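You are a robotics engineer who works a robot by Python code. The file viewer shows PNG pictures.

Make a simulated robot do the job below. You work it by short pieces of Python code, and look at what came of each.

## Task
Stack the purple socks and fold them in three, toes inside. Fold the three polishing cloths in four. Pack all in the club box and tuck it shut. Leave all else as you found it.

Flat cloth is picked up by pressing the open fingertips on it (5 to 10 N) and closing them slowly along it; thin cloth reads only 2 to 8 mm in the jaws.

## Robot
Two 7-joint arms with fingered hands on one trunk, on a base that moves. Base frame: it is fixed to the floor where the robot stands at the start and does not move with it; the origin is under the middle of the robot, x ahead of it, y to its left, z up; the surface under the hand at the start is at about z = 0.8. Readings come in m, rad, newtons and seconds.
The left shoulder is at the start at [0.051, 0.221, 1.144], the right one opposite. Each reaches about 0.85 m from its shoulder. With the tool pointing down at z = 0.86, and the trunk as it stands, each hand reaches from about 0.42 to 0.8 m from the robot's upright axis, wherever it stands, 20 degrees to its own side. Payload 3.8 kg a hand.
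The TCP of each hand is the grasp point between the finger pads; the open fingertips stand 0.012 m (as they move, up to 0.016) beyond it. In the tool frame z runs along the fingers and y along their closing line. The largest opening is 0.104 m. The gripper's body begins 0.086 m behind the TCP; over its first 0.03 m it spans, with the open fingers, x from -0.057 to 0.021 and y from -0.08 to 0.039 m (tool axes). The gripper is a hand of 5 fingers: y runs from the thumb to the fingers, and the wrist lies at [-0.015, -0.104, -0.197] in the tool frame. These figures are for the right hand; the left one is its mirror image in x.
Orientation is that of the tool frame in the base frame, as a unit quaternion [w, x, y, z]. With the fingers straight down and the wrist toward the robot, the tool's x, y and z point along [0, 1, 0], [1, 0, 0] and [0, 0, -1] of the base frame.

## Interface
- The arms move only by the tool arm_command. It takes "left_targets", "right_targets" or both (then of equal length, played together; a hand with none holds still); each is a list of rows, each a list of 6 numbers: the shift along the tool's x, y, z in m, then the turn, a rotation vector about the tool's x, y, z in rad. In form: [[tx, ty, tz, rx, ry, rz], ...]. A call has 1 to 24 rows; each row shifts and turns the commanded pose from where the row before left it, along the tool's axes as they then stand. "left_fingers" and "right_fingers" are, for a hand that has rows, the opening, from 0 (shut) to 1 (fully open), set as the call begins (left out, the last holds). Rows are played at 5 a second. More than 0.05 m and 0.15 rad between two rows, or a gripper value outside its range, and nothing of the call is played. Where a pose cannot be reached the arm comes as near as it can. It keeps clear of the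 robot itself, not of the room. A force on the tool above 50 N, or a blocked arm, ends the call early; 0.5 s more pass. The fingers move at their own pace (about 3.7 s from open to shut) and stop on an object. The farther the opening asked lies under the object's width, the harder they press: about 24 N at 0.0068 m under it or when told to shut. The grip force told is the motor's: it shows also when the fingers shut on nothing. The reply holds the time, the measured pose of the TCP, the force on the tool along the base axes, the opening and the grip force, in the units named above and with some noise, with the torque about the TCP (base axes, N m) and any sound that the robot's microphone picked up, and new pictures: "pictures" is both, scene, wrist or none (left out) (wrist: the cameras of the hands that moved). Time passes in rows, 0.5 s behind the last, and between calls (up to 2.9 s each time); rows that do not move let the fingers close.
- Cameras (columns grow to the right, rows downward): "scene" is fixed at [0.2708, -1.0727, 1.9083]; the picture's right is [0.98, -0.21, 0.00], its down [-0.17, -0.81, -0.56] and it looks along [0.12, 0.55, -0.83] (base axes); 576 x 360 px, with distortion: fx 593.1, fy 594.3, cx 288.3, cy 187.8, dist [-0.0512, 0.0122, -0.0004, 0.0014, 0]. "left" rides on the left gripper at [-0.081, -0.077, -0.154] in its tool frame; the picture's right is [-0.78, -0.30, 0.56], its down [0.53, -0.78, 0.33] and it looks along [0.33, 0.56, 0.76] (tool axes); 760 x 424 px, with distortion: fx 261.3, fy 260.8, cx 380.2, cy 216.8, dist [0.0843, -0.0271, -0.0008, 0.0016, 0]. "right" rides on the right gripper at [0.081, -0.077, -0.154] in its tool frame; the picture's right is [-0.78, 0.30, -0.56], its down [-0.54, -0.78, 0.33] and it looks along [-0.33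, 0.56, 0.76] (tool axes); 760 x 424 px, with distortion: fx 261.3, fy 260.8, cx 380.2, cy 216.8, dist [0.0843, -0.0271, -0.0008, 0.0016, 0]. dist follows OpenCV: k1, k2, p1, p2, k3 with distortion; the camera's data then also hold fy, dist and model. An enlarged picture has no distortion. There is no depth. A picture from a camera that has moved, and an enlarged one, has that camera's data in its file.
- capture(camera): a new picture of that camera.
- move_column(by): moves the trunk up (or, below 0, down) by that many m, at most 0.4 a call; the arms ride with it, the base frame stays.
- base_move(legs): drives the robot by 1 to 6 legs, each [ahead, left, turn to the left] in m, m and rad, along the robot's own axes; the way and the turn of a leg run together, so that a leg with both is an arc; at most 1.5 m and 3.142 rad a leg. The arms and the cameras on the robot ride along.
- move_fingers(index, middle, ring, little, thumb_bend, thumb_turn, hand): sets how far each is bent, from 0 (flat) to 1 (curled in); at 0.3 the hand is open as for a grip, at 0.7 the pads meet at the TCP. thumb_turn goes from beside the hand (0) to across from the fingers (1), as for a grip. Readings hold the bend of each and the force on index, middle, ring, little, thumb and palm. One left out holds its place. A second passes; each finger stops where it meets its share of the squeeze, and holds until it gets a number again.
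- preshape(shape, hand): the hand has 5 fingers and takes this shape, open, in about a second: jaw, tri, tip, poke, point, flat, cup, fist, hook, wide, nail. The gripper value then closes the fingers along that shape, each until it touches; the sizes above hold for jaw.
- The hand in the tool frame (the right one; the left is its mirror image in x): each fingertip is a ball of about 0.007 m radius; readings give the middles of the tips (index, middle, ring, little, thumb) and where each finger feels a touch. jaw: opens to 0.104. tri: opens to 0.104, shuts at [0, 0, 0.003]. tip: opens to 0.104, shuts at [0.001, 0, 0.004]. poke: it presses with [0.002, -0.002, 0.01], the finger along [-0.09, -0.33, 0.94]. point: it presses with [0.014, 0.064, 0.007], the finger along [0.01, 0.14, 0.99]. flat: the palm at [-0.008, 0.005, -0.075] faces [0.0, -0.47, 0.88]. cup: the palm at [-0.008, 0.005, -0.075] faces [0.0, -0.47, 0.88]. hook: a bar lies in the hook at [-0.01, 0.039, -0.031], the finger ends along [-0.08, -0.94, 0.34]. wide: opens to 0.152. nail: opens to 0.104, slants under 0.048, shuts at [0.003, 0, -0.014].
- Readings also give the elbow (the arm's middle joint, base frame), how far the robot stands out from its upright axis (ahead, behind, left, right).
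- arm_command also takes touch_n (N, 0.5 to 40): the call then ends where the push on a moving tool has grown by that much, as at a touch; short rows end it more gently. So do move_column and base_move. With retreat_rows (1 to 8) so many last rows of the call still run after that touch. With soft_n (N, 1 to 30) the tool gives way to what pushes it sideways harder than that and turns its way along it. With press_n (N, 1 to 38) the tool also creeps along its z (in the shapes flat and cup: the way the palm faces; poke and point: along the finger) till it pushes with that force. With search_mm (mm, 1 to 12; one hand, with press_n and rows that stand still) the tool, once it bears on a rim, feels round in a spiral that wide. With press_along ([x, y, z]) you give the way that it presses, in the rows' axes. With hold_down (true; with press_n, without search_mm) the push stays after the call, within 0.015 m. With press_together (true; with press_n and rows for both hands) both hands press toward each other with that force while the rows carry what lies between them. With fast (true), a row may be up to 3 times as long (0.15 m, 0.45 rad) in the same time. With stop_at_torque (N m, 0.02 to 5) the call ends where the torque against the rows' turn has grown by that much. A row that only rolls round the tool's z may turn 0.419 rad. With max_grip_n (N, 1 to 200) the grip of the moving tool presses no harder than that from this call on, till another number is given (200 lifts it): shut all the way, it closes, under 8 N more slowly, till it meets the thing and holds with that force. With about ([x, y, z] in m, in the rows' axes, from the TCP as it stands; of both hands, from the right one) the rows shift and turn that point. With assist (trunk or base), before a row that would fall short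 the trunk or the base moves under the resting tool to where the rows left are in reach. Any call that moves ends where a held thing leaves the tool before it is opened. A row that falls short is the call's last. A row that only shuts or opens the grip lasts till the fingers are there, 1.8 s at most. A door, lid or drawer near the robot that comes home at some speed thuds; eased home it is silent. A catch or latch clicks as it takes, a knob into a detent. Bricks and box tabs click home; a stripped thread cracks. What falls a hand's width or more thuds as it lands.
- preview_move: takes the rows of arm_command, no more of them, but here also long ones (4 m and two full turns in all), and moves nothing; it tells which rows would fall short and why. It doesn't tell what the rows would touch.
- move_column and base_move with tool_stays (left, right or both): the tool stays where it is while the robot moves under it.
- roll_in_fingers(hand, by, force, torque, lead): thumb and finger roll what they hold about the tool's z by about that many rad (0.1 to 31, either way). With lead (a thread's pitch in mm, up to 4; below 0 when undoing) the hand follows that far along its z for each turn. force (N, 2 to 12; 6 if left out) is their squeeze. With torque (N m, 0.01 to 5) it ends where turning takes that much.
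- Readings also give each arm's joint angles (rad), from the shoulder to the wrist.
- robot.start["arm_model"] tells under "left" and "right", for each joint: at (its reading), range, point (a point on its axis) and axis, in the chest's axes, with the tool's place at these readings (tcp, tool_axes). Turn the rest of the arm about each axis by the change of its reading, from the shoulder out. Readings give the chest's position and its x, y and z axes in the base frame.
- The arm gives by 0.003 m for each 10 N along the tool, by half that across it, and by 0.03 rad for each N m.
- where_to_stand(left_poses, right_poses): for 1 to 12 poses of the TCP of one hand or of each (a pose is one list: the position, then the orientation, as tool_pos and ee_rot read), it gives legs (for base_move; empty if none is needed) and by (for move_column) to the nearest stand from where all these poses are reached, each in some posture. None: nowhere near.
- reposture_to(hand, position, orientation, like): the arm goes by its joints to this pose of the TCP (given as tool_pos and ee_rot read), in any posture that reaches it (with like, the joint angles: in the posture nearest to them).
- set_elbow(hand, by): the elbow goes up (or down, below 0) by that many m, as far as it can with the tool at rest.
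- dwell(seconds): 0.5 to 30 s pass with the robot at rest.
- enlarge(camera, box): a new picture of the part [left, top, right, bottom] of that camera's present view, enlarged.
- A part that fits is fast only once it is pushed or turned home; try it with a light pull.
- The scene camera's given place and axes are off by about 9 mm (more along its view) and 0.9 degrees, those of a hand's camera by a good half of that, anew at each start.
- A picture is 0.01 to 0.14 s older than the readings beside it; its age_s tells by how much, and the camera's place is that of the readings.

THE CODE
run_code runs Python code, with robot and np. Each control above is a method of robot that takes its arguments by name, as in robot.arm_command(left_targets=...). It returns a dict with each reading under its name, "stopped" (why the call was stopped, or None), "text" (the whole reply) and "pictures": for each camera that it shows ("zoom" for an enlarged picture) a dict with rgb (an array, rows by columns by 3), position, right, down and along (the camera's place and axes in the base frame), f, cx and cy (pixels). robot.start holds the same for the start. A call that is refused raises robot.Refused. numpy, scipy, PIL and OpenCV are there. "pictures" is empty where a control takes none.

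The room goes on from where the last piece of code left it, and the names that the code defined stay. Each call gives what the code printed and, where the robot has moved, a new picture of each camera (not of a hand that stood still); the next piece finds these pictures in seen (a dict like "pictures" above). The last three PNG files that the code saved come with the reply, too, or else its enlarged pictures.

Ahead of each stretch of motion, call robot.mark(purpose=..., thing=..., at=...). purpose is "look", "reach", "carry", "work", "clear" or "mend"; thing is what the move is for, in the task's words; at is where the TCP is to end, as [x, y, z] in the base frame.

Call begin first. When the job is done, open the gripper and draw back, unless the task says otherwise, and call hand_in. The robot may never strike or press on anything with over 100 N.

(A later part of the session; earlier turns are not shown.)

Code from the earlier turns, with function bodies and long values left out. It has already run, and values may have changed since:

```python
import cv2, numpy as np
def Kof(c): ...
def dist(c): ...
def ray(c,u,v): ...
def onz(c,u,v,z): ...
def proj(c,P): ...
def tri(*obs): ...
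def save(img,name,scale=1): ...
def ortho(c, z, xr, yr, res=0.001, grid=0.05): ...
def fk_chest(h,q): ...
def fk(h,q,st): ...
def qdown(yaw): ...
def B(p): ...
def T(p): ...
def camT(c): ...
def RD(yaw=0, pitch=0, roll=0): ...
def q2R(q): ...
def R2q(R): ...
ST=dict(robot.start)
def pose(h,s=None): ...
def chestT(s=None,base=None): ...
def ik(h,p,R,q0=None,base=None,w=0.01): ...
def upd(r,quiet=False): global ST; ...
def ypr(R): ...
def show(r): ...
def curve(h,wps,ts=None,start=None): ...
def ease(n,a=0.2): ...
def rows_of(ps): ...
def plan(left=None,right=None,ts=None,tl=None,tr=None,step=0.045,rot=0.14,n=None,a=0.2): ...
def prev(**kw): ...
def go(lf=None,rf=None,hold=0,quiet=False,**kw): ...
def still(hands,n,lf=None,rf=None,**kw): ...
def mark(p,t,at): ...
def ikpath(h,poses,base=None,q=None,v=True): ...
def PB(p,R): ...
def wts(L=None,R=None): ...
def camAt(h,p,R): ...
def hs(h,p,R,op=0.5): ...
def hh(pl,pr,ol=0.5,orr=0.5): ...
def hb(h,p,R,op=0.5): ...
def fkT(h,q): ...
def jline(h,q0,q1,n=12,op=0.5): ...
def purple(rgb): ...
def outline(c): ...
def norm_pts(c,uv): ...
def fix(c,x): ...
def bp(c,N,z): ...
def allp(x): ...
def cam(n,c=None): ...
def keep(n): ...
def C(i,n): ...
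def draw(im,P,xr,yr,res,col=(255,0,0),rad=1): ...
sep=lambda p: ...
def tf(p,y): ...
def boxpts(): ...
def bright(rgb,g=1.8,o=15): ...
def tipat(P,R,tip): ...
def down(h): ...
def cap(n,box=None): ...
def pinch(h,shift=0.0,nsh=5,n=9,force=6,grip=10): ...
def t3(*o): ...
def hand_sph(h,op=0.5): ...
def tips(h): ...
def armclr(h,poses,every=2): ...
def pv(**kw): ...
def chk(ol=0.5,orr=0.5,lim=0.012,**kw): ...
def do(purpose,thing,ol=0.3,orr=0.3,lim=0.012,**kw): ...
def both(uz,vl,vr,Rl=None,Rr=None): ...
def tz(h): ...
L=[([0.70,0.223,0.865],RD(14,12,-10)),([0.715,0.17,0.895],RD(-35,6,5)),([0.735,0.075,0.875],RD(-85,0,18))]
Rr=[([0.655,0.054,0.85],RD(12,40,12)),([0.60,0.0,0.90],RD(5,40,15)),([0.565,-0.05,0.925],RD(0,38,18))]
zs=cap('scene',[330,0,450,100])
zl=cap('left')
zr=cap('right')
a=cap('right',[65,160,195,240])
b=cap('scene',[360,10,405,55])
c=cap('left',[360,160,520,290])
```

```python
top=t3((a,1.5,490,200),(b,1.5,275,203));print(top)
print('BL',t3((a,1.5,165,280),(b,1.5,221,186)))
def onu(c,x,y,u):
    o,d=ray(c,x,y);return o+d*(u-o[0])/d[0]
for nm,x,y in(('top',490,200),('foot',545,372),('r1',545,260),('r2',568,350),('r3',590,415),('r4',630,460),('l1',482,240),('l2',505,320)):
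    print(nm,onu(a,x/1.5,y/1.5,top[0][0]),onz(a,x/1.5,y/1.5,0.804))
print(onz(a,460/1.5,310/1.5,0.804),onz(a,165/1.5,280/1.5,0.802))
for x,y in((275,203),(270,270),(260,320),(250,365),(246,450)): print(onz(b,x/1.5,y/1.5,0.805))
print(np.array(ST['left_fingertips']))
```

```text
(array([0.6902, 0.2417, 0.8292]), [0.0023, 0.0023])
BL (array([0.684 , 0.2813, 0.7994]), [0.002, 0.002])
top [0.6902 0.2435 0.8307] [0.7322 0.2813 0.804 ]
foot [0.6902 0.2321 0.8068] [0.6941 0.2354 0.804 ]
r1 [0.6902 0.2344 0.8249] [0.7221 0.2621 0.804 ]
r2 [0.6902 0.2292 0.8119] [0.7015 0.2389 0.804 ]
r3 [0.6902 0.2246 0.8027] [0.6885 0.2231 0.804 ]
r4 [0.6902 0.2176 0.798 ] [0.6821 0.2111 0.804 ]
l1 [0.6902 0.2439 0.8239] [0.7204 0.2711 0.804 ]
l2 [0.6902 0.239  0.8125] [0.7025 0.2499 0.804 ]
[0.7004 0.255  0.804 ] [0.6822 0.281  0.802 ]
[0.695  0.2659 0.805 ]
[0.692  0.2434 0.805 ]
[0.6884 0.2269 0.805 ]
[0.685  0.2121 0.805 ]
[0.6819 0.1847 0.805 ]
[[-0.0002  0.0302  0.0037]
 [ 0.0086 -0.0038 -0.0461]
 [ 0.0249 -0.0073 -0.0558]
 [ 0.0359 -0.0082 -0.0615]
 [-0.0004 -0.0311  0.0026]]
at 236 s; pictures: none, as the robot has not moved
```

```python
R1=RD(-85,12,18);th=[-0.0004,-0.0311,0.0026]
P=[(0.708,0.235,0.868),(0.703,0.272,0.848),(0.702,0.268,0.819),(0.702,0.246,0.8165),(0.702,0.226,0.826),(0.702,0.222,0.845),(0.703,0.238,0.872),(0.712,0.20,0.888)]
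L=[(tipat(p,R1,th),R1) for p in P]
print([x[0].round(3) for x in L])
r=do('mend','grey polishing cloth: curled corner',0.44,0.3,left=L,ts=[0.2,0.3,0.41,0.52,0.64,0.75,0.87,1.0],n=24,a=0.1)
a=cap('right',[65,160,195,240]);b=cap('scene',[330,0,450,100])
save(bright(a['rgb'],2.2),'a.png',1.2);save(bright(b['rgb'],2.2),'b.png',1.5)
```

```text
[array([0.71 , 0.205, 0.877]), array([0.705, 0.242, 0.857]), array([0.704, 0.238, 0.828]), array([0.704, 0.216, 0.826]), array([0.704, 0.196, 0.835]), array([0.704, 0.192, 0.854]), array([0.705, 0.208, 0.881]), array([0.714, 0.17 , 0.897])]
hand-hand 0.133 | box L 0.232 R 0.083 | min z L 0.809 R 0.900 | arm {'left': (0.318, array([ 1.28,  0.95, -1.5 ,  1.2 ,  2.36, -0.81, -1.7 ]))}
24 rows: every row is in reach
t 241.7 stopped: None
  left [0.7136 0.1704 0.8973] [-84.9  11.6  17.9] F [0.  0.  0.1] w 0.0436 g 0.0 ff [0.0, 0.0, 0.0, 0.1, 0.1, 0.0]
  right [ 0.5651 -0.0507  0.9239] [ 0.2 38.1 18. ] F [-0.1  0.5 -0.6] w 0.0308 g 0.0 ff [0.0, 0.1, 0.1, 0.0, 0.0, 0.1]
  > left joints allow a turn about the tool's z of: [1.745, -0.698]
at 242 s; pictures: scene, left, a.png, b.png
```

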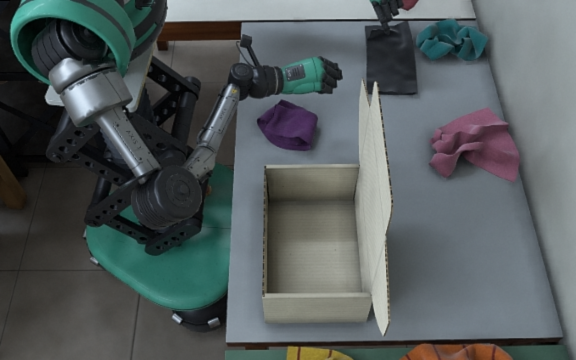

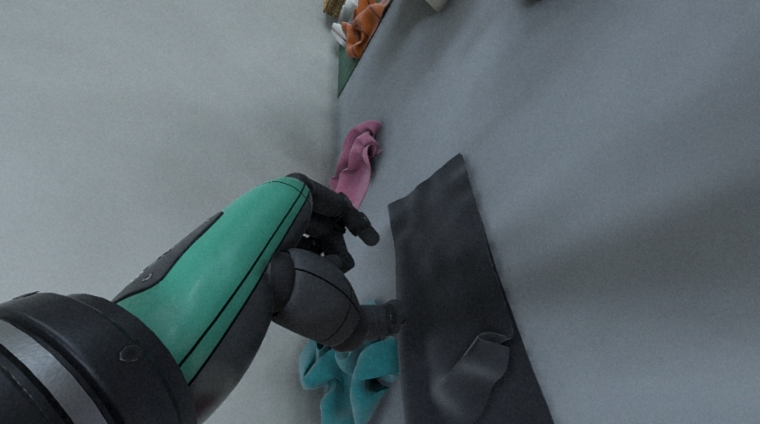

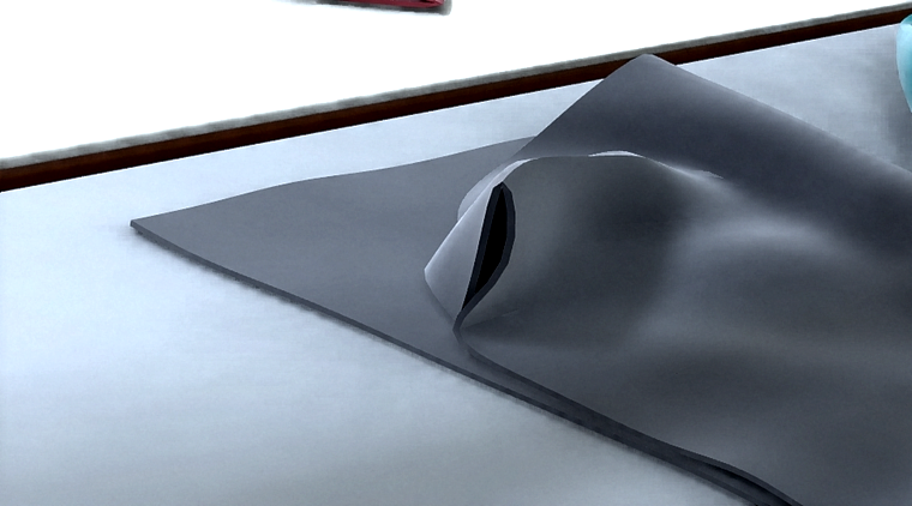

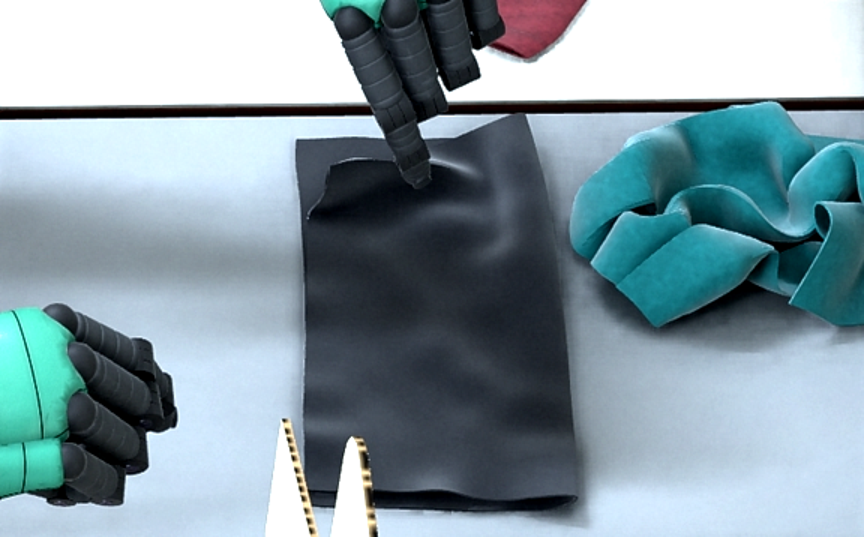

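```python
c=cap('left',[410,310,560,420]);b=cap('scene',[360,15,410,50]);a=cap('right',[105,165,175,220])
save(bright(c['rgb'],2.6),'c.png',1.5);save(bright(b['rgb'],2.8),'b.png',1.5);save(bright(a['rgb'],2.4),'a.png',1.5)
```

```text
at 242 s; pictures: c.png, b.png, a.png
```

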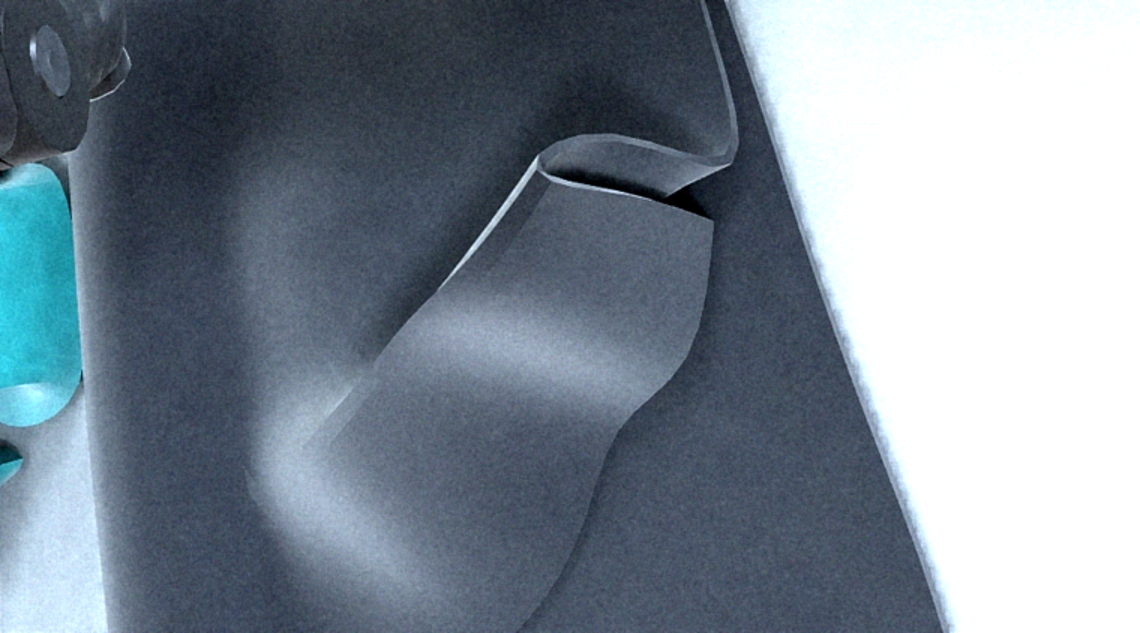

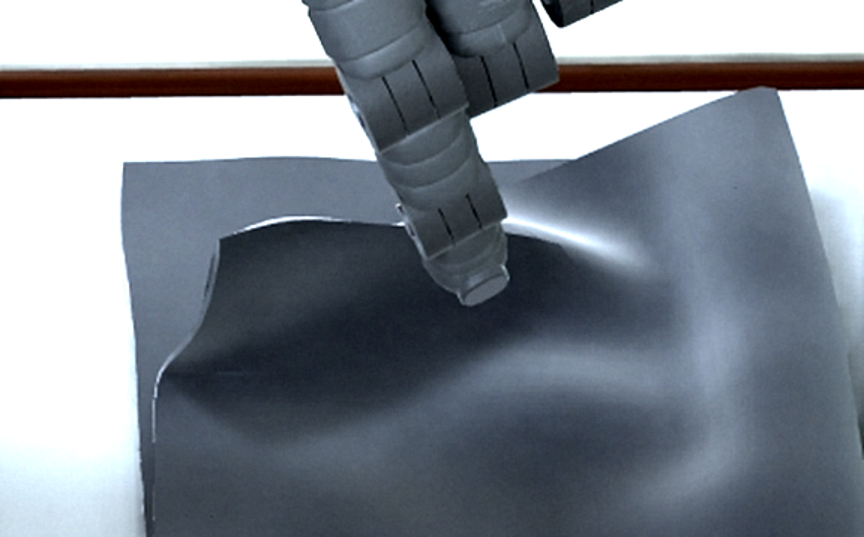

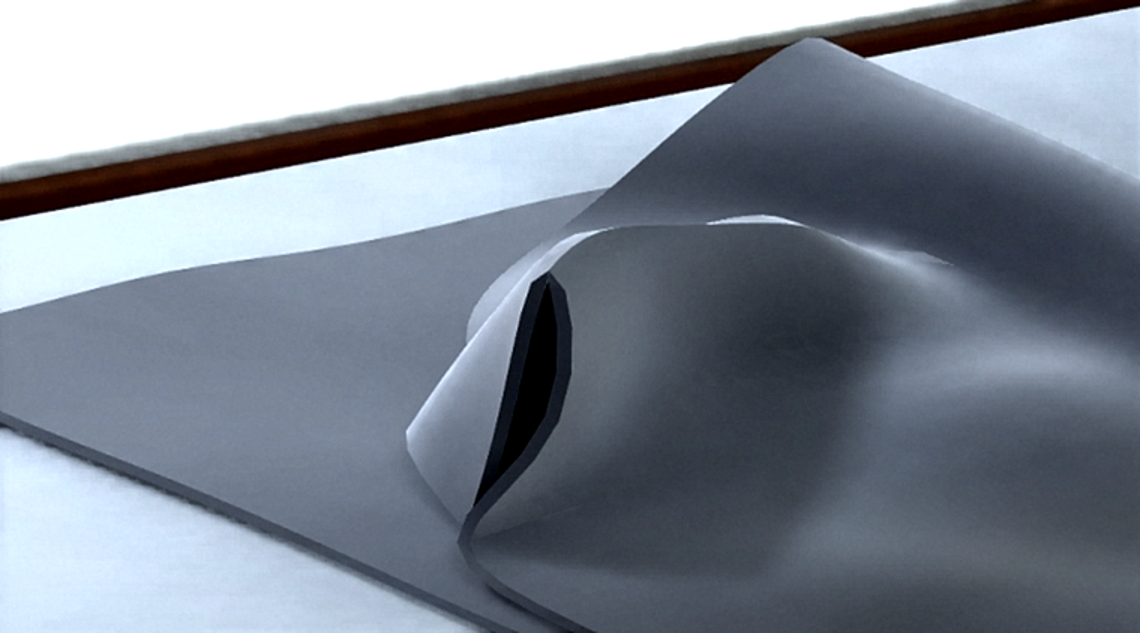

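```python
print('top',t3((c,1.5,540,160),(b,1.5,219,240)),t3((c,1.5,540,160),(b,1.5,219,240),(a,1.5,548,275)))
print('top2',t3((c,1.5,445,285),(b,1.5,310,218)))
print('base',t3((c,1.5,733,160),(b,1.5,158,378)))
print('P',onz(c,712/1.5,220/1.5,0.805),onz(c,690/1.5,350/1.5,0.805),onz(c,620/1.5,430/1.5,0.805),onz(c,525/1.5,630/1.5,0.805))
for pt in (-20,-30,-35,-40):
    for o in (0.0,0.2):
        S=hs('left',np.array([0.71,0.25,0.83]),RD(-78,pt,18),o);print(pt,o,(S[0][:,2]-S[1]).min().round(3))
```

```text
top (array([0.6927, 0.2176, 0.8347]), [0.0002, 0.0002]) (array([0.6913, 0.2194, 0.8353]), [0.0018, 0.0022, 0.0034])
top2 (array([0.7104, 0.2262, 0.8328]), [0.0013, 0.0013])
base (array([0.6859, 0.2166, 0.8048]), [0.001, 0.001])
P [0.6922 0.2223 0.805 ] [0.7006 0.2347 0.805 ] [0.7133 0.2411 0.805 ] [0.7347 0.2591 0.805 ]
-20 0.0 0.816
-20 0.2 0.812
-30 0.0 0.815
-30 0.2 0.81
-35 0.0 0.815
-35 0.2 0.809
-40 0.0 0.815
-40 0.2 0.808
at 242 s; pictures: none, as the robot has not moved
```

```python
R1=RD(-68,0,15)
r=do('mend','grey polishing cloth: curled corner',0.3,0.3,left=[([0.705,0.217,0.868],RD(-72,3,15)),([0.7035,0.2225,0.830],R1)],lf=0.28,step=0.016)
r=still(['left'],6,lf=0,max_grip_n=12)
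L=[([0.701,0.221,0.846],RD(-72,-18,15)),([0.70,0.224,0.845],RD(-80,-50,12)),([0.699,0.234,0.828],RD(-82,-54,12))]
ikpath('left',L)
r=do('mend','grey polishing cloth: curled corner',0.05,0.3,left=L,step=0.012,rot=0.1)
c=cap('left',[320,200,560,380]);b=cap('scene',[330,0,450,100]);a=cap('right',[65,150,195,240])
save(bright(c['rgb'],2.4),'c.png',1.2);save(bright(b['rgb'],2.4),'b.png',1.2);save(bright(a['rgb'],2.2),'a.png',1.2)
```

```text
hand-hand 0.204 | box L 0.326 R 0.082 | min z L 0.818 R 0.900 | arm {'left': (0.442, array([ 1.27,  0.98, -1.61,  1.27,  1.99, -0.6 , -1.22]))}
10 rows: every row is in reach
t 244.1 stopped: None
  left [0.704  0.2215 0.8301] [-68.    0.2  15. ] F [-0.5  0.1 -0.5] w 0.0288 g 0.1 ff [0.0, 0.0, 0.0, 0.0, 0.1, 0.0]
  right [ 0.5653 -0.051   0.9242] [ 0.2 38.1 18. ] F [-0.1  0.8 -0.4] w 0.0308 g 0.1 ff [0.0, 0.0, 0.0, 0.0, 0.0, 0.0]
  > left joints allow a turn about the tool's z of: [1.222, -0.175]
t 247.4 stopped: None
  left [0.704  0.2215 0.8304] [-68.1   0.2  15. ] F [-0.6  0.2 -0.5] w 0.0 g 11.9 ff [0.1, 0.0, 0.0, 0.0, 0.0, 0.1]
  right [ 0.5653 -0.0511  0.9241] [ 0.2 38.1 18. ] F [-0.1  0.9 -0.5] w 0.0308 g 0.0 ff [0.0, 0.0, 0.0, 0.1, 0.0, 0.0]
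  > left joints allow a turn about the tool's z of: [1.222, -0.175]
left [0.701 0.221 0.846] [-72. -18.  15.] err 0.0000 0.000 [ 1.46  0.87 -1.78  1.28  1.66 -0.81 -0.93] elb [0.37 0.37 1.18] wr [0.65 0.25 1.06]
left [0.7   0.224 0.845] [-80. -50.  12.] err 0.0000 0.000 [ 1.54  0.51 -1.98  1.04  1.45 -1.18 -0.83] elb [0.42 0.28 1.19] wr [0.69 0.14 1.05]
left [0.699 0.234 0.828] [-82. -54.  12.] err 0.0000 0.000 [ 1.51  0.47 -2.02  0.99  1.41 -1.17 -0.85] elb [0.43 0.27 1.18] wr [0.69 0.13 1.03]
hand-hand 0.172 | box L 0.276 R 0.082 | min z L 0.810 R 0.900 | arm {'left': (0.278, array([ 1.51,  0.47, -2.02,  0.99,  1.41, -1.17, -0.85]))}
16 rows: every row is in reach
t 251.5 stopped: None
  left [0.6991 0.2342 0.8274] [-81.9 -54.2  11.7] F [-0.2 -0.5 -0.4] w 0.0 g 11.9 ff [0.1, 0.0, 0.0, 0.0, 0.0, 0.1]
  right [ 0.5653 -0.0512  0.9241] [ 0.2 38.1 18. ] F [-0.   0.7 -0.5] w 0.0308 g 0.0 ff [0.1, 0.0, 0.0, 0.1, 0.1, 0.0]
  > left joints allow a turn about the tool's z of: [0.349, -2.618]
at 251 s; pictures: scene, left, c.png, b.png, a.png
```

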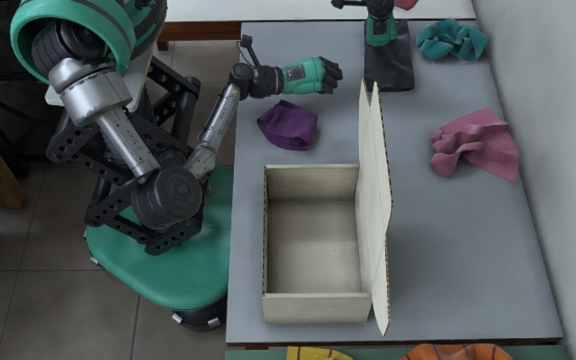

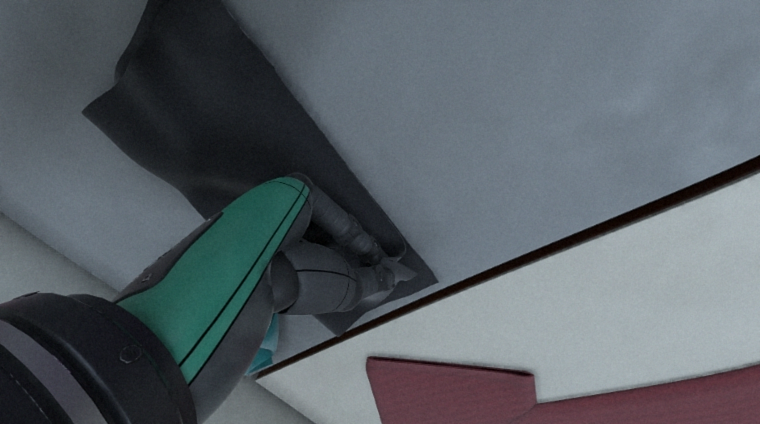

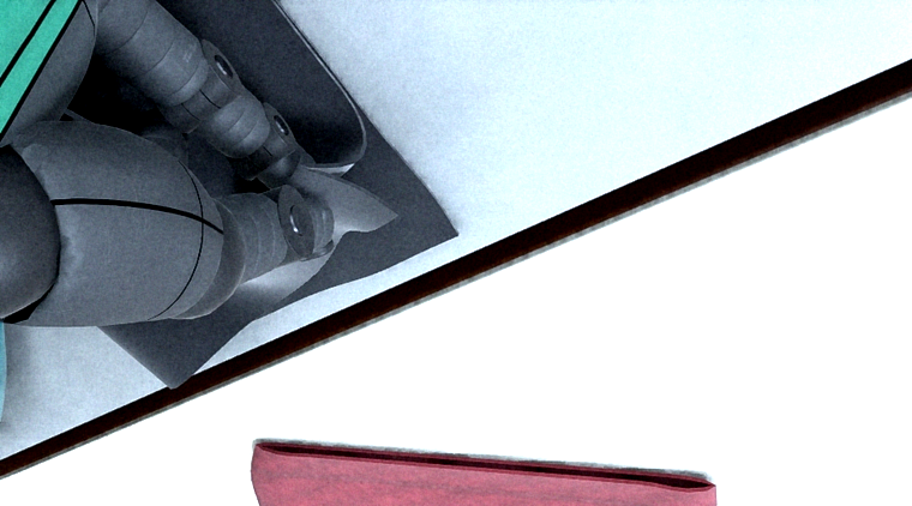

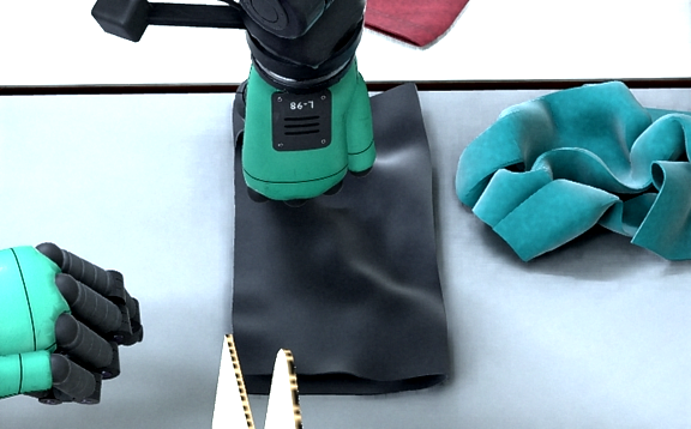

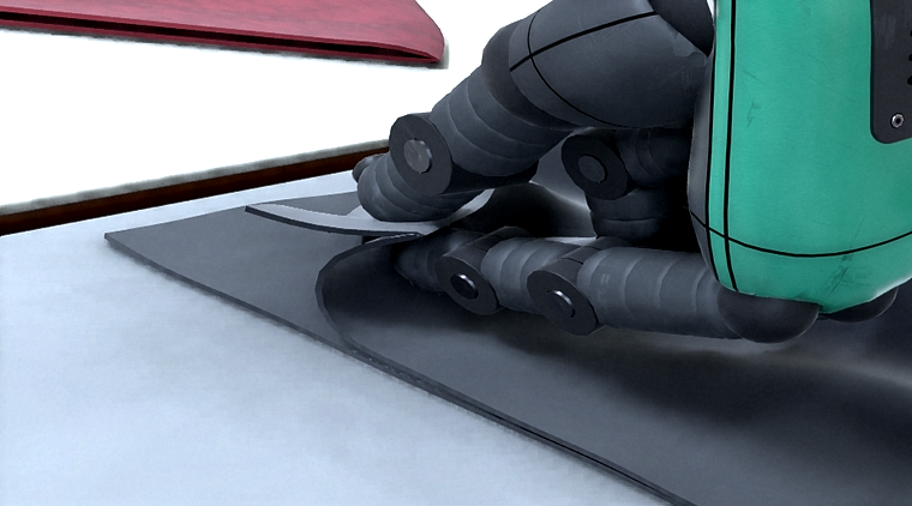

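```python
mark('clear','grey polishing cloth: corner',[0.71,0.19,0.85])
r=still(['left'],2,lf=0.17)
L=[([0.70,0.205,0.842],RD(-82,-50,12)),([0.715,0.14,0.866],RD(-84,-25,15)),([0.733,0.08,0.86],RD(-86,0,18))]
r=do('reach','grey polishing cloth: its right end',0.17,0.3,left=L,step=0.022)
c=cap('left');b=cap('scene',[330,0,450,100]);a=cap('right',[55,150,335,300])
save(bright(c['rgb'],2.2),'c.png',1.2);save(bright(b['rgb'],2.4),'b.png',1.5);save(bright(a['rgb'],2.2),'a.png',1.5)
```

```text
t 252.6 stopped: None
  left [0.6991 0.2342 0.8273] [-81.9 -54.2  11.7] F [-0.1 -0.2 -0.5] w 0.02 g 0.0 ff [0.1, 0.0, 0.0, 0.0, 0.0, 0.0]
  right [ 0.5653 -0.051   0.9241] [ 0.2 38.1 18. ] F [ 0.1  0.7 -0.6] w 0.0308 g 0.1 ff [0.0, 0.0, 0.0, 0.0, 0.0, 0.0]
  > left joints allow a turn about the tool's z of: [0.349, -2.618]
hand-hand 0.133 | box L 0.239 R 0.082 | min z L 0.804 R 0.900 | arm {'left': (0.262, array([ 1.32,  0.67, -1.55,  1.12,  1.95, -0.74, -1.35]))}
12 rows: every row is in reach
t 255.4 stopped: None
  left [0.7322 0.08   0.8606] [-86.    0.2  18.4] F [ 0.1  0.  -0.2] w 0.0202 g 0.0 ff [0.0, 0.0, 0.0, 0.1, 0.1, 0.1]
  right [ 0.5654 -0.0511  0.9242] [ 0.2 38.1 18. ] F [-0.   0.7 -0.6] w 0.0308 g 0.1 ff [0.1, 0.0, 0.0, 0.1, 0.1, 0.0]
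  > left joints allow a turn about the tool's z of: [0.873, -0.349]
at 255 s; pictures: scene, left, c.png, b.png, a.png
```

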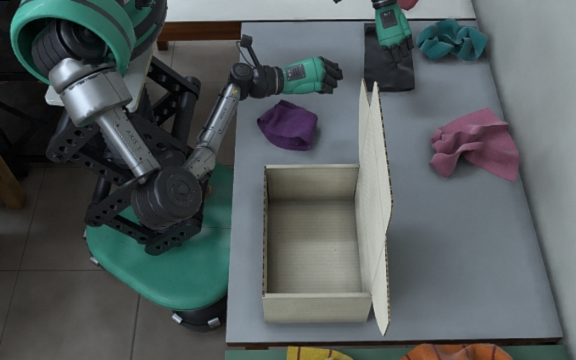

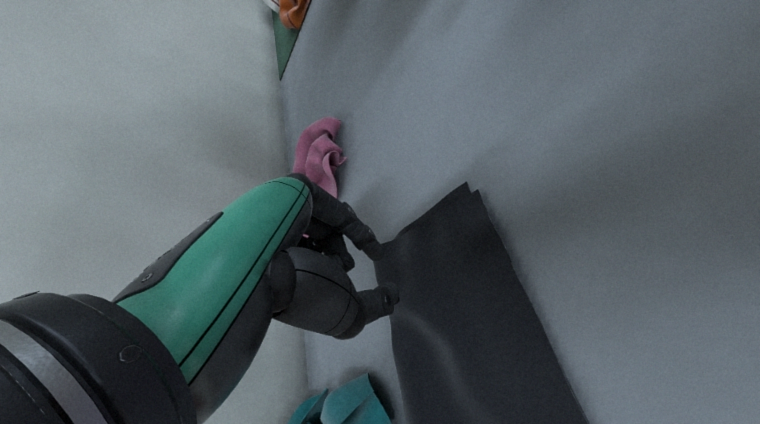

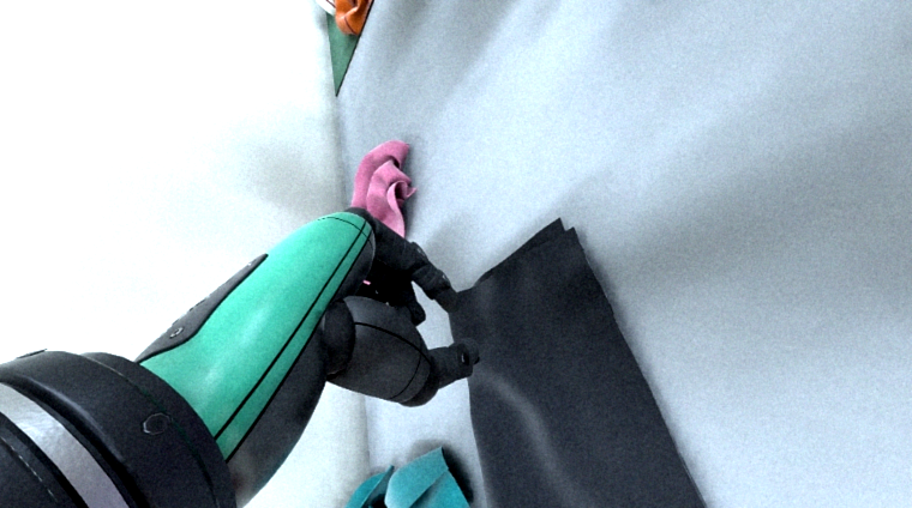

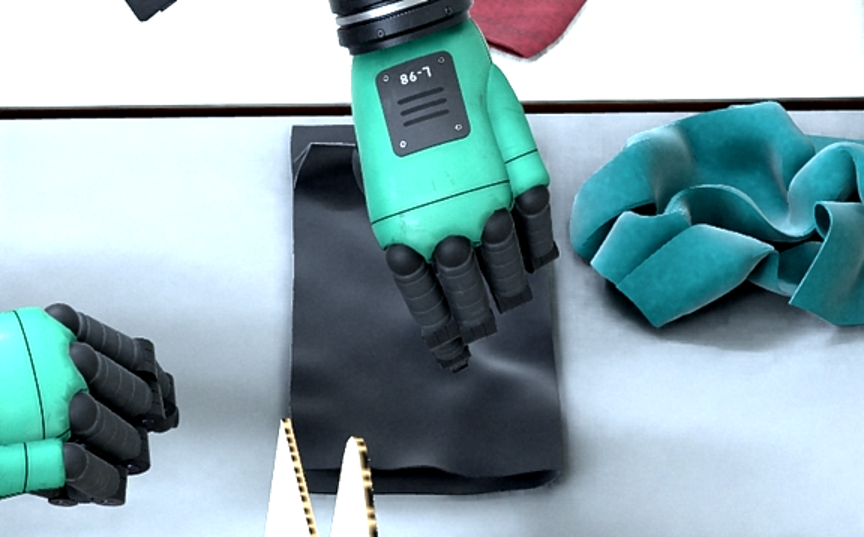

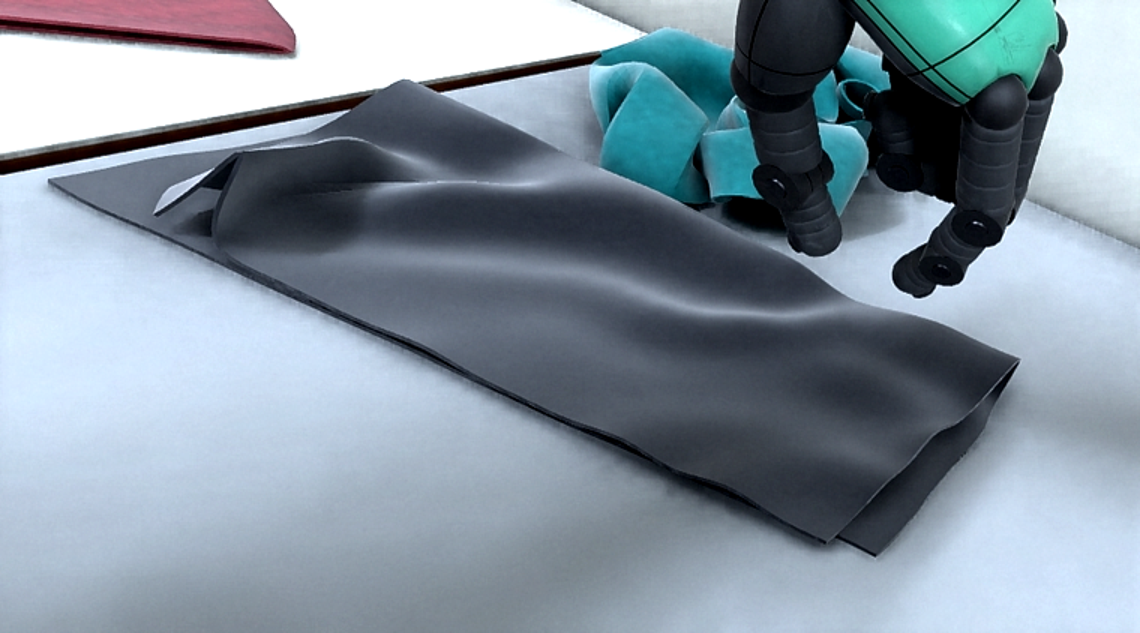

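```python
b=cap('scene',[360,15,410,50]);a=cap('right',[65,160,175,230])
save(bright(b['rgb'],2.8),'b.png',1.5);save(bright(a['rgb'],2.4),'a.png',1.5)
```

```text
at 255 s; pictures: b.png, a.png
```

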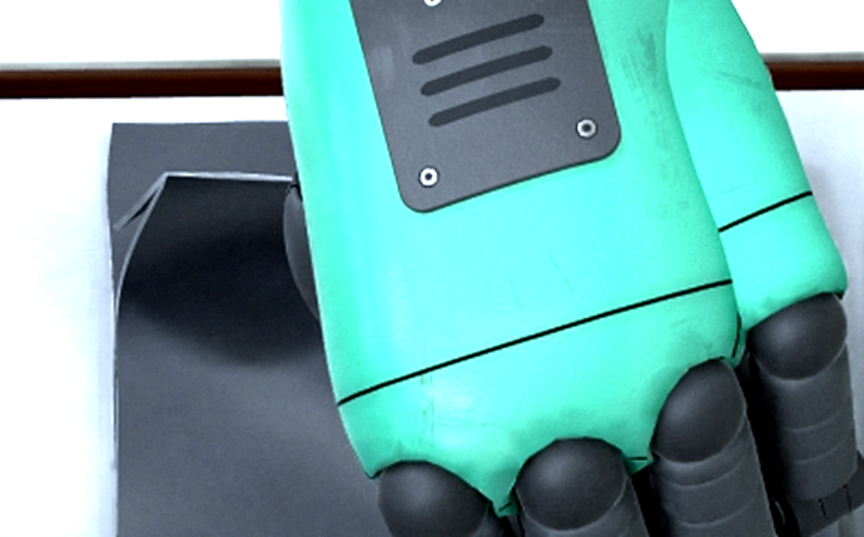

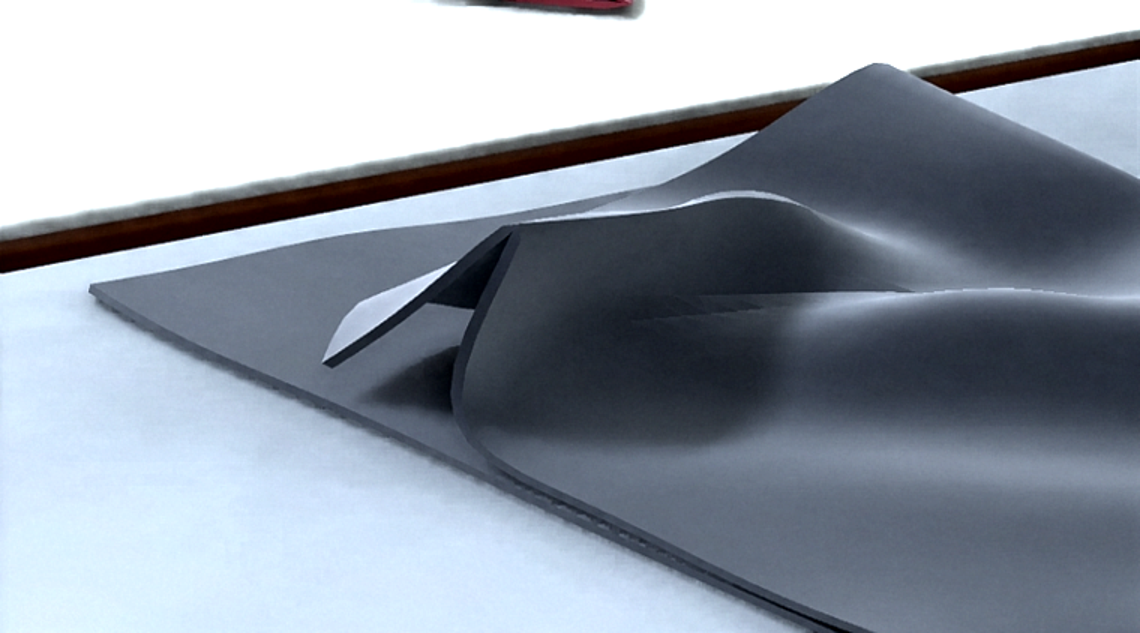

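```python
print('apex',t3((a,1.5,510,228),(b,1.5,166,175)))
print('P',t3((a,1.5,326,364),(b,1.5,116,227)))
print('base',t3((a,1.5,485,460),(b,1.5,116,335)))
print('BL',t3((a,1.5,90,290),(b,1.5,113,124)),onz(b,113/1.5,124/1.5,0.802))
print('far apex',t3((a,1.5,680,206),(b,1.5,292,180)))
print('edge',onz(a,430/1.5,302/1.5,0.806),onz(a,473/1.5,308/1.5,0.806))
```

```text
apex (array([0.6857, 0.2432, 0.8295]), [0.0021, 0.0021])
P (array([0.6808, 0.2592, 0.8038]), [0.0021, 0.0021])
base (array([0.6795, 0.2366, 0.7999]), [0.0028, 0.0028])
BL (array([0.6831, 0.2917, 0.799 ]), [0.0019, 0.0019]) [0.6826 0.2853 0.802 ]
far apex (array([0.7079, 0.242 , 0.8287]), [0.0018, 0.0018])
edge [0.7003 0.2675 0.806 ] [0.7028 0.2641 0.806 ]
at 255 s; pictures: none, as the robot has not moved
```

```python
R1=RD(0,40,-4);th=[-0.0004,-0.0235,0.0026]
L=[([0.70,0.16,0.88],RD(-45,18,8)),(tipat((0.655,0.238,0.838),R1,th),R1),(tipat((0.664,0.243,0.8165),R1,th),R1)]
ikpath('left',L)
r=do('mend','grey polishing cloth: creased corner',0.3,0.3,left=L,lf=0.3,step=0.022)
print(tips('left'))
c=cap('left',[320,200,480,340]);b=cap('scene',[345,5,410,55])
save(bright(c['rgb'],2.4),'c.png',1.5);save(bright(b['rgb'],2.4),'b.png',1.5)
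```

```text
left [0.7  0.16 0.88] [-45.  18.   8.] err 0.0001 0.001 [ 1.17  1.1  -1.5   1.6   1.45 -0.26 -0.29] elb [0.31 0.42 1.15] wr [0.58 0.26 1.04]
left [0.6714 0.2386 0.8551] [ 0. 40. -4.] err 0.0000 0.000 [ 0.93  1.22 -1.62  1.8   2.36  0.79 -0.86] elb [0.27 0.44 1.14] wr [0.47 0.27 0.94]
left [0.6804 0.2436 0.8336] [ 0. 40. -4.] err 0.0000 0.000 [ 0.91  1.16 -1.62  1.7   2.3   0.77 -0.79] elb [0.28 0.43 1.13] wr [0.47 0.27 0.92]
hand-hand 0.133 | box L 0.239 R 0.082 | min z L 0.809 R 0.900 | arm {'left': (0.323, array([ 1.41,  1.08, -2.26,  1.7 ,  2.38,  0.92, -0.6 ]))}
20 rows: every row is in reach
t 259.8 stopped: None
  left [0.6814 0.2442 0.8342] [-0.8 39.8 -3.5] F [ 0.1  0.2 -0.5] w 0.0326 g 0.0 ff [0.0, 0.0, 0.1, 0.0, 0.0, 0.0]
  right [ 0.5653 -0.051   0.9242] [ 0.2 38.1 18. ] F [ 0.1  0.6 -0.6] w 0.0308 g 0.2 ff [0.0, 0.1, 0.0, 0.0, 0.1, 0.0]
  > left joints allow a turn about the tool's z of: [5.061, -1.92]
[[0.7015 0.2445 0.8458]
 [0.666  0.2442 0.8163]]
at 260 s; pictures: scene, left, c.png, b.png
```

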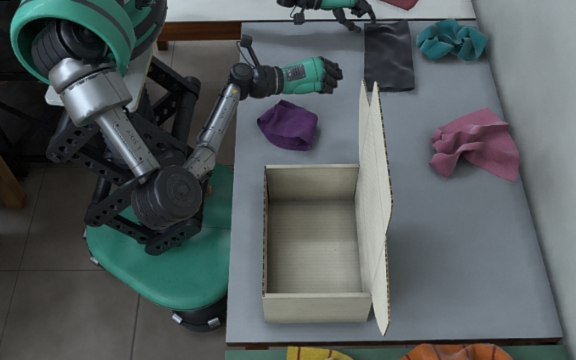

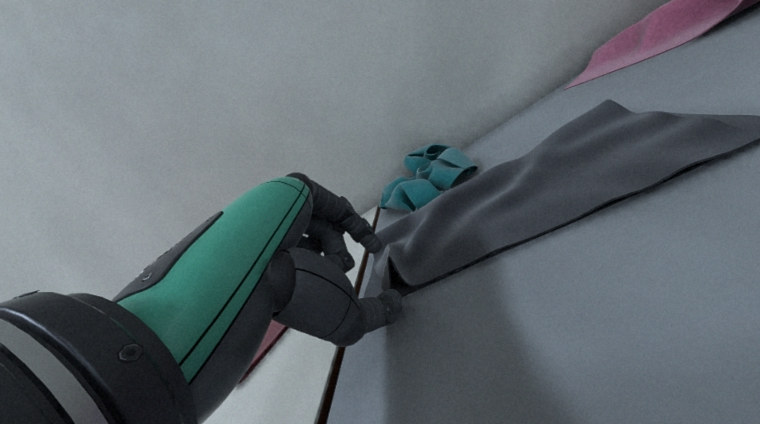

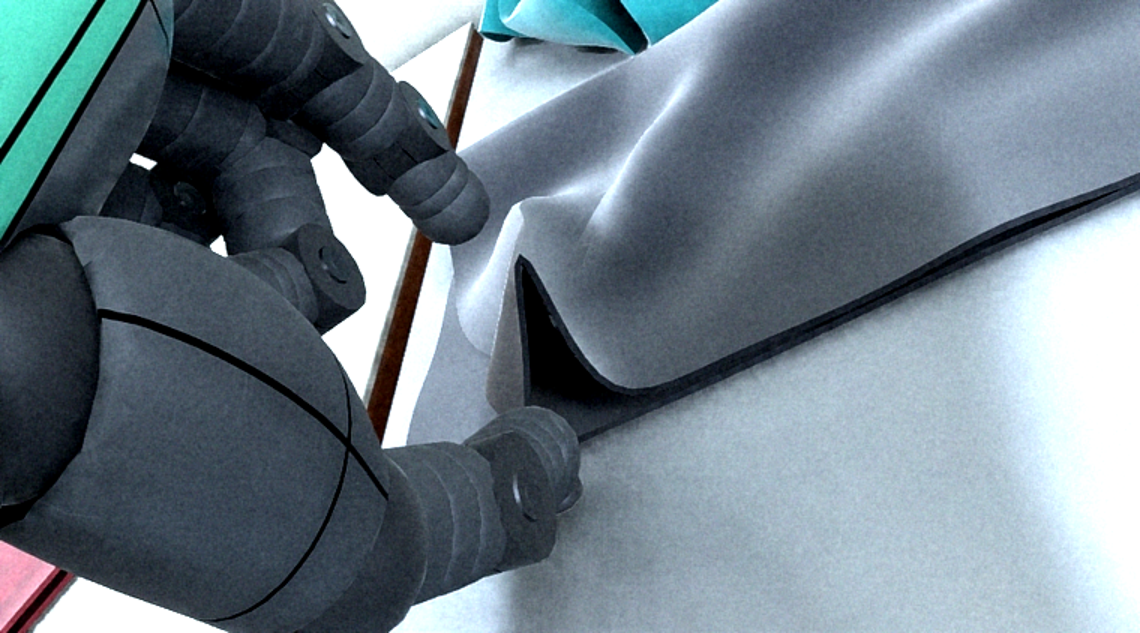

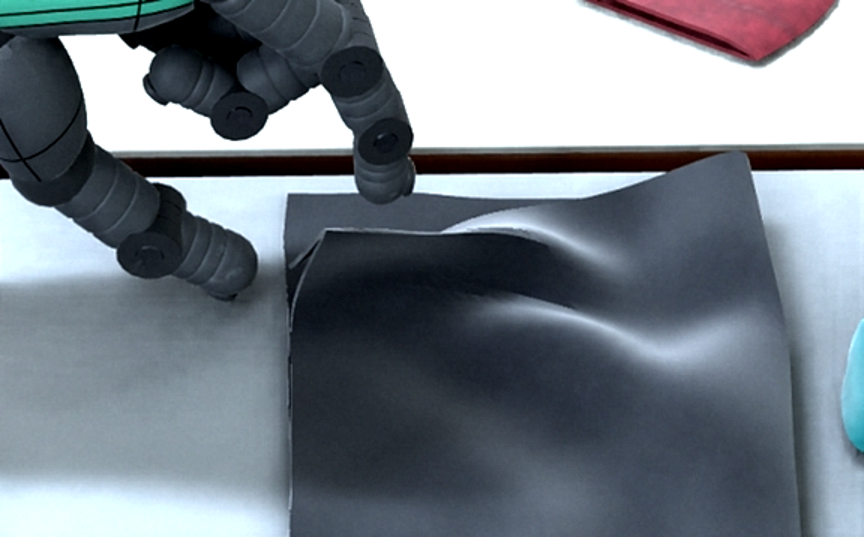

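```python
print('thumb',t3((c,1.5,535,447),(b,1.5,230,263)),'model',tips('left')[1],proj(c,tips('left'))*1.5,proj(b,tips('left'))*1.5)
print('index',t3((c,1.5,452,207),(b,1.5,382,175)))
ap=t3((c,1.5,521,257),(b,1.5,326,230));print('apex',ap)
print('base',t3((c,1.5,640,392),(b,1.5,291,330)))
for x,y in ((526,405),(524,350),(565,335),(590,368),(612,386),(575,440)): print((x,y),onu(c,x/1.5,y/1.5,0.682))
```

```text
thumb (array([0.6629, 0.2415, 0.8173]), [0.0005, 0.0005]) model [0.666  0.2442 0.8163] [[432.7077 188.5047]
 [521.2176 444.8616]] [[394.6097 166.2393]
 [240.6494 260.6381]]
index (array([0.6985, 0.2432, 0.843 ]), [0.0009, 0.0009])
apex (array([0.6847, 0.2335, 0.8346]), [0.0005, 0.0005])
base (array([0.6784, 0.2288, 0.8072]), [0.0, 0.0])
(526, 405) [0.682  0.247  0.8125]
(524, 350) [0.682  0.2413 0.8213]
(565, 335) [0.682  0.2343 0.8201]
(590, 368) [0.682  0.2343 0.8129]
(612, 386) [0.682  0.2332 0.8083]
(575, 440) [0.682  0.2441 0.8027]
at 260 s; pictures: none, as the robot has not moved
```

```python
R1=RD(0,40,-4)
r=do('mend','grey polishing cloth: creased corner',0.3,0.3,left=[([0.690,0.2437,0.8297],R1),([0.7045,0.2437,0.8297],R1)],step=0.007)
c0=cap('left',[320,200,480,340]);save(bright(c0['rgb'],2.4),'a.png',1.0)
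r=do('mend','grey polishing cloth: creased corner',0.1,0.3,left=[([0.7045,0.252,0.827],R1),([0.703,0.26,0.824],R1)],n=6,lf=0,hold=2,max_grip_n=14)
c=cap('left',[320,200,480,340]);b=cap('scene',[345,5,410,55])
save(bright(c['rgb'],2.4),'c.png',1.2);save(bright(b['rgb'],2.4),'b.png',1.2)
```

```text
hand-hand 0.191 | box L 0.347 R 0.082 | min z L 0.805 R 0.900 | arm {'left': (0.433, array([ 0.04,  0.62, -0.22,  1.6 , -0.56, -0.24,  1.26]))}
5 rows: every row is in reach
t 261.1 stopped: None
  left [0.7035 0.2438 0.8305] [ 0.3 40.2 -4.2] F [-0.   0.2  1.5] w 0.0308 g 0.0 ff [0.0, 0.1, 0.0, 0.0, 1.7, 0.1]
  right [ 0.5651 -0.0511  0.9243] [ 0.2 38.1 18. ] F [ 0.2  0.6 -0.6] w 0.0308 g 0.0 ff [0.1, 0.0, 0.0, 0.0, 0.1, 0.0]
  > left joints allow a turn about the tool's z of: [5.236, -4.887]
hand-hand 0.190 | box L 0.347 R 0.082 | min z L 0.806 R 0.900 | arm {'left': (0.433, array([ 0.03,  0.62, -0.19,  1.56, -0.57, -0.19,  1.26]))}
6 rows: every row is in reach
t 263.2 stopped: None
  left [0.7032 0.26   0.823 ] [ 0.3 39.7 -4.2] F [-0.4 -0.2 -0.3] w 0.0 g 14.3 ff [0.1, 0.0, 0.1, 0.0, 0.0, 0.0]
  right [ 0.5653 -0.0511  0.9242] [ 0.2 38.1 18. ] F [ 0.3  0.6 -0.6] w 0.0308 g 0.1 ff [0.1, 0.0, 0.0, 0.1, 0.1, 0.1]
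  > left joints allow a turn about the tool's z of: [5.061, -4.887]
at 263 s; pictures: scene, left, a.png, c.png, b.png
```

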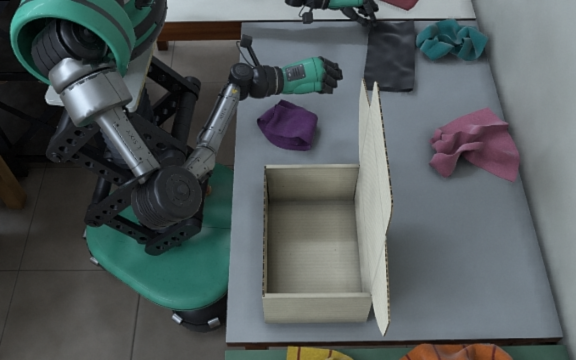

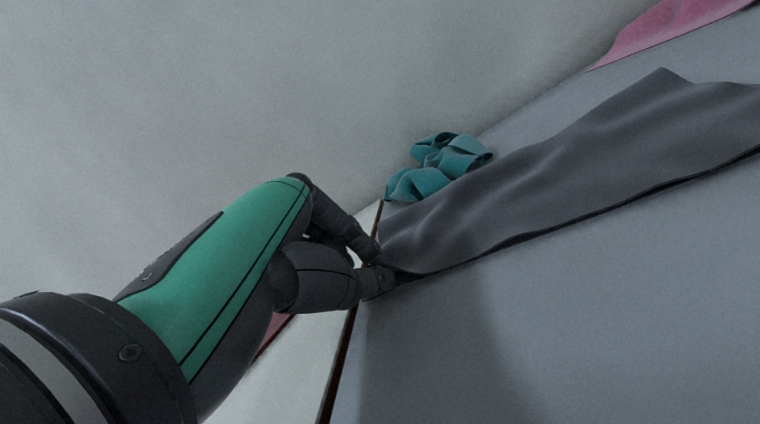

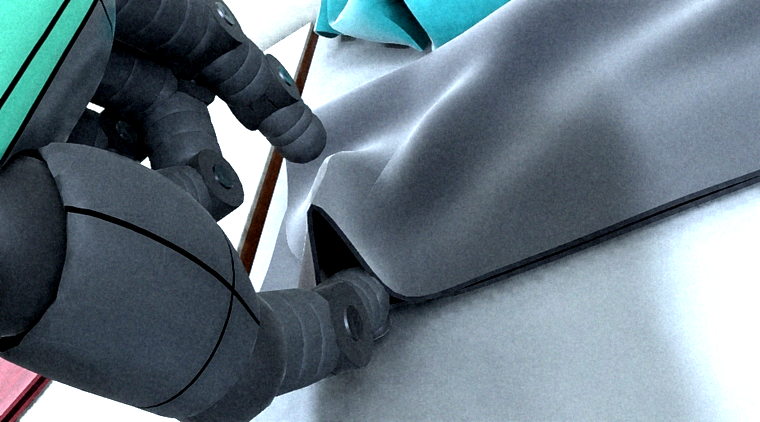

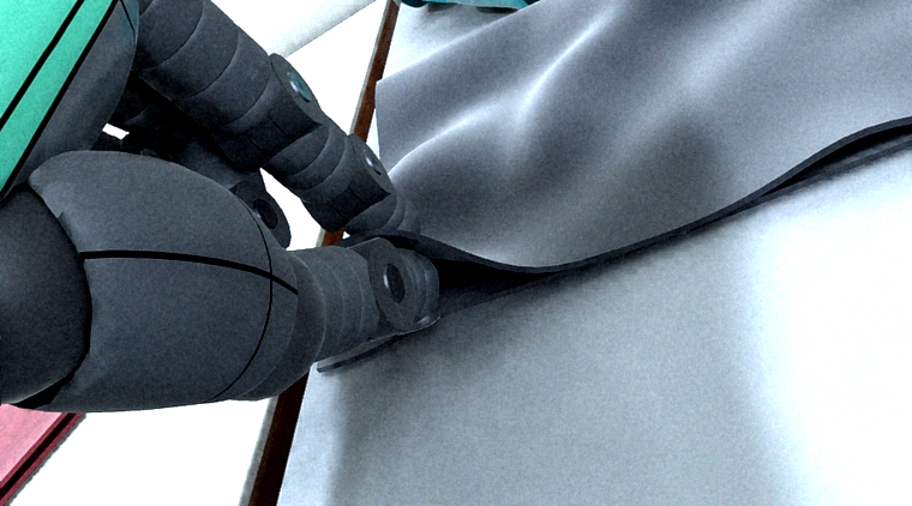

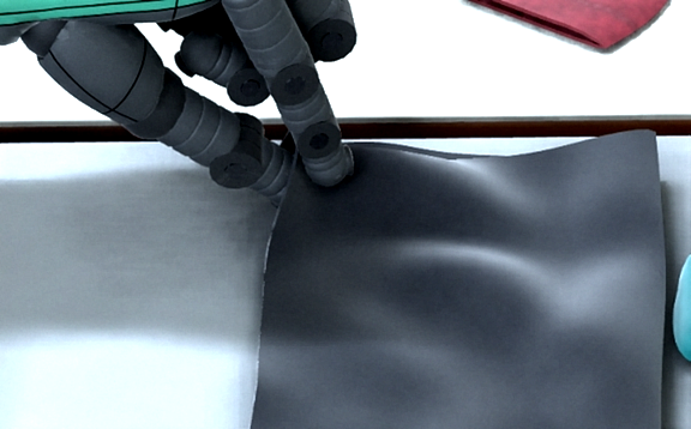

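```python
R1=RD(0,40,-4)
r=do('clear','grey polishing cloth: corner',0.2,0.3,left=[([0.702,0.262,0.8285],R1)],n=2,lf=0.2)
L=[([0.675,0.262,0.834],R1),([0.675,0.22,0.87],RD(-25,28,4)),([0.715,0.14,0.875],RD(-60,10,14)),([0.738,0.085,0.856],RD(-88,0,18))]
r=do('reach','grey polishing cloth: its right end',0.44,0.3,left=L,lf=0.44,step=0.025)
c=cap('left');b=cap('scene',[330,0,450,100]);a=cap('right',[55,150,335,300])
save(bright(c['rgb'],2.2),'c.png',1.5);save(bright(b['rgb'],2.4),'b.png',1.5);save(bright(a['rgb'],2.2),'a.png',1.5)
```

```text
hand-hand 0.207 | box L 0.364 R 0.082 | min z L 0.802 R 0.900 | arm {'left': (0.45, array([ 0.02,  0.64, -0.19,  1.58, -0.55, -0.2 ,  1.26]))}
2 rows: every row is in reach
t 264.1 stopped: None
  left [0.7017 0.2622 0.8284] [ 0.3 40.2 -4.2] F [-0.2 -0.  -0.5] w 0.023 g 0.0 ff [0.0, 0.0, 0.0, 0.1, 0.0, 0.1]
  right [ 0.5653 -0.0511  0.9242] [ 0.2 38.1 18. ] F [ 0.2  0.5 -0.5] w 0.0308 g 0.0 ff [0.0, 0.0, 0.0, 0.0, 0.0, 0.0]
  > left joints allow a turn about the tool's z of: [5.061, -4.887]
hand-hand 0.140 | box L 0.247 R 0.082 | min z L 0.799 R 0.900 | arm {'left': (0.331, array([ 1.17,  0.63, -1.28,  1.05,  1.79, -0.88, -1.4 ]))}
20 rows: every row is in reach
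t 268.6 stopped: None
  left [0.7379 0.0849 0.8559] [-88.4  -0.4  17.9] F [-0.  -0.3 -0.5] w 0.0468 g 0.1 ff [0.0, 0.0, 0.0, 0.0, 0.0, 0.0]
  right [ 0.5653 -0.0509  0.9243] [ 0.2 38.1 18. ] F [ 0.2  0.6 -0.6] w 0.0308 g 0.1 ff [0.0, 0.1, 0.0, 0.0, 0.1, 0.0]
  > left joints allow a turn about the tool's z of: [0.698, -3.665]
at 269 s; pictures: scene, left, c.png, b.png, a.png
```

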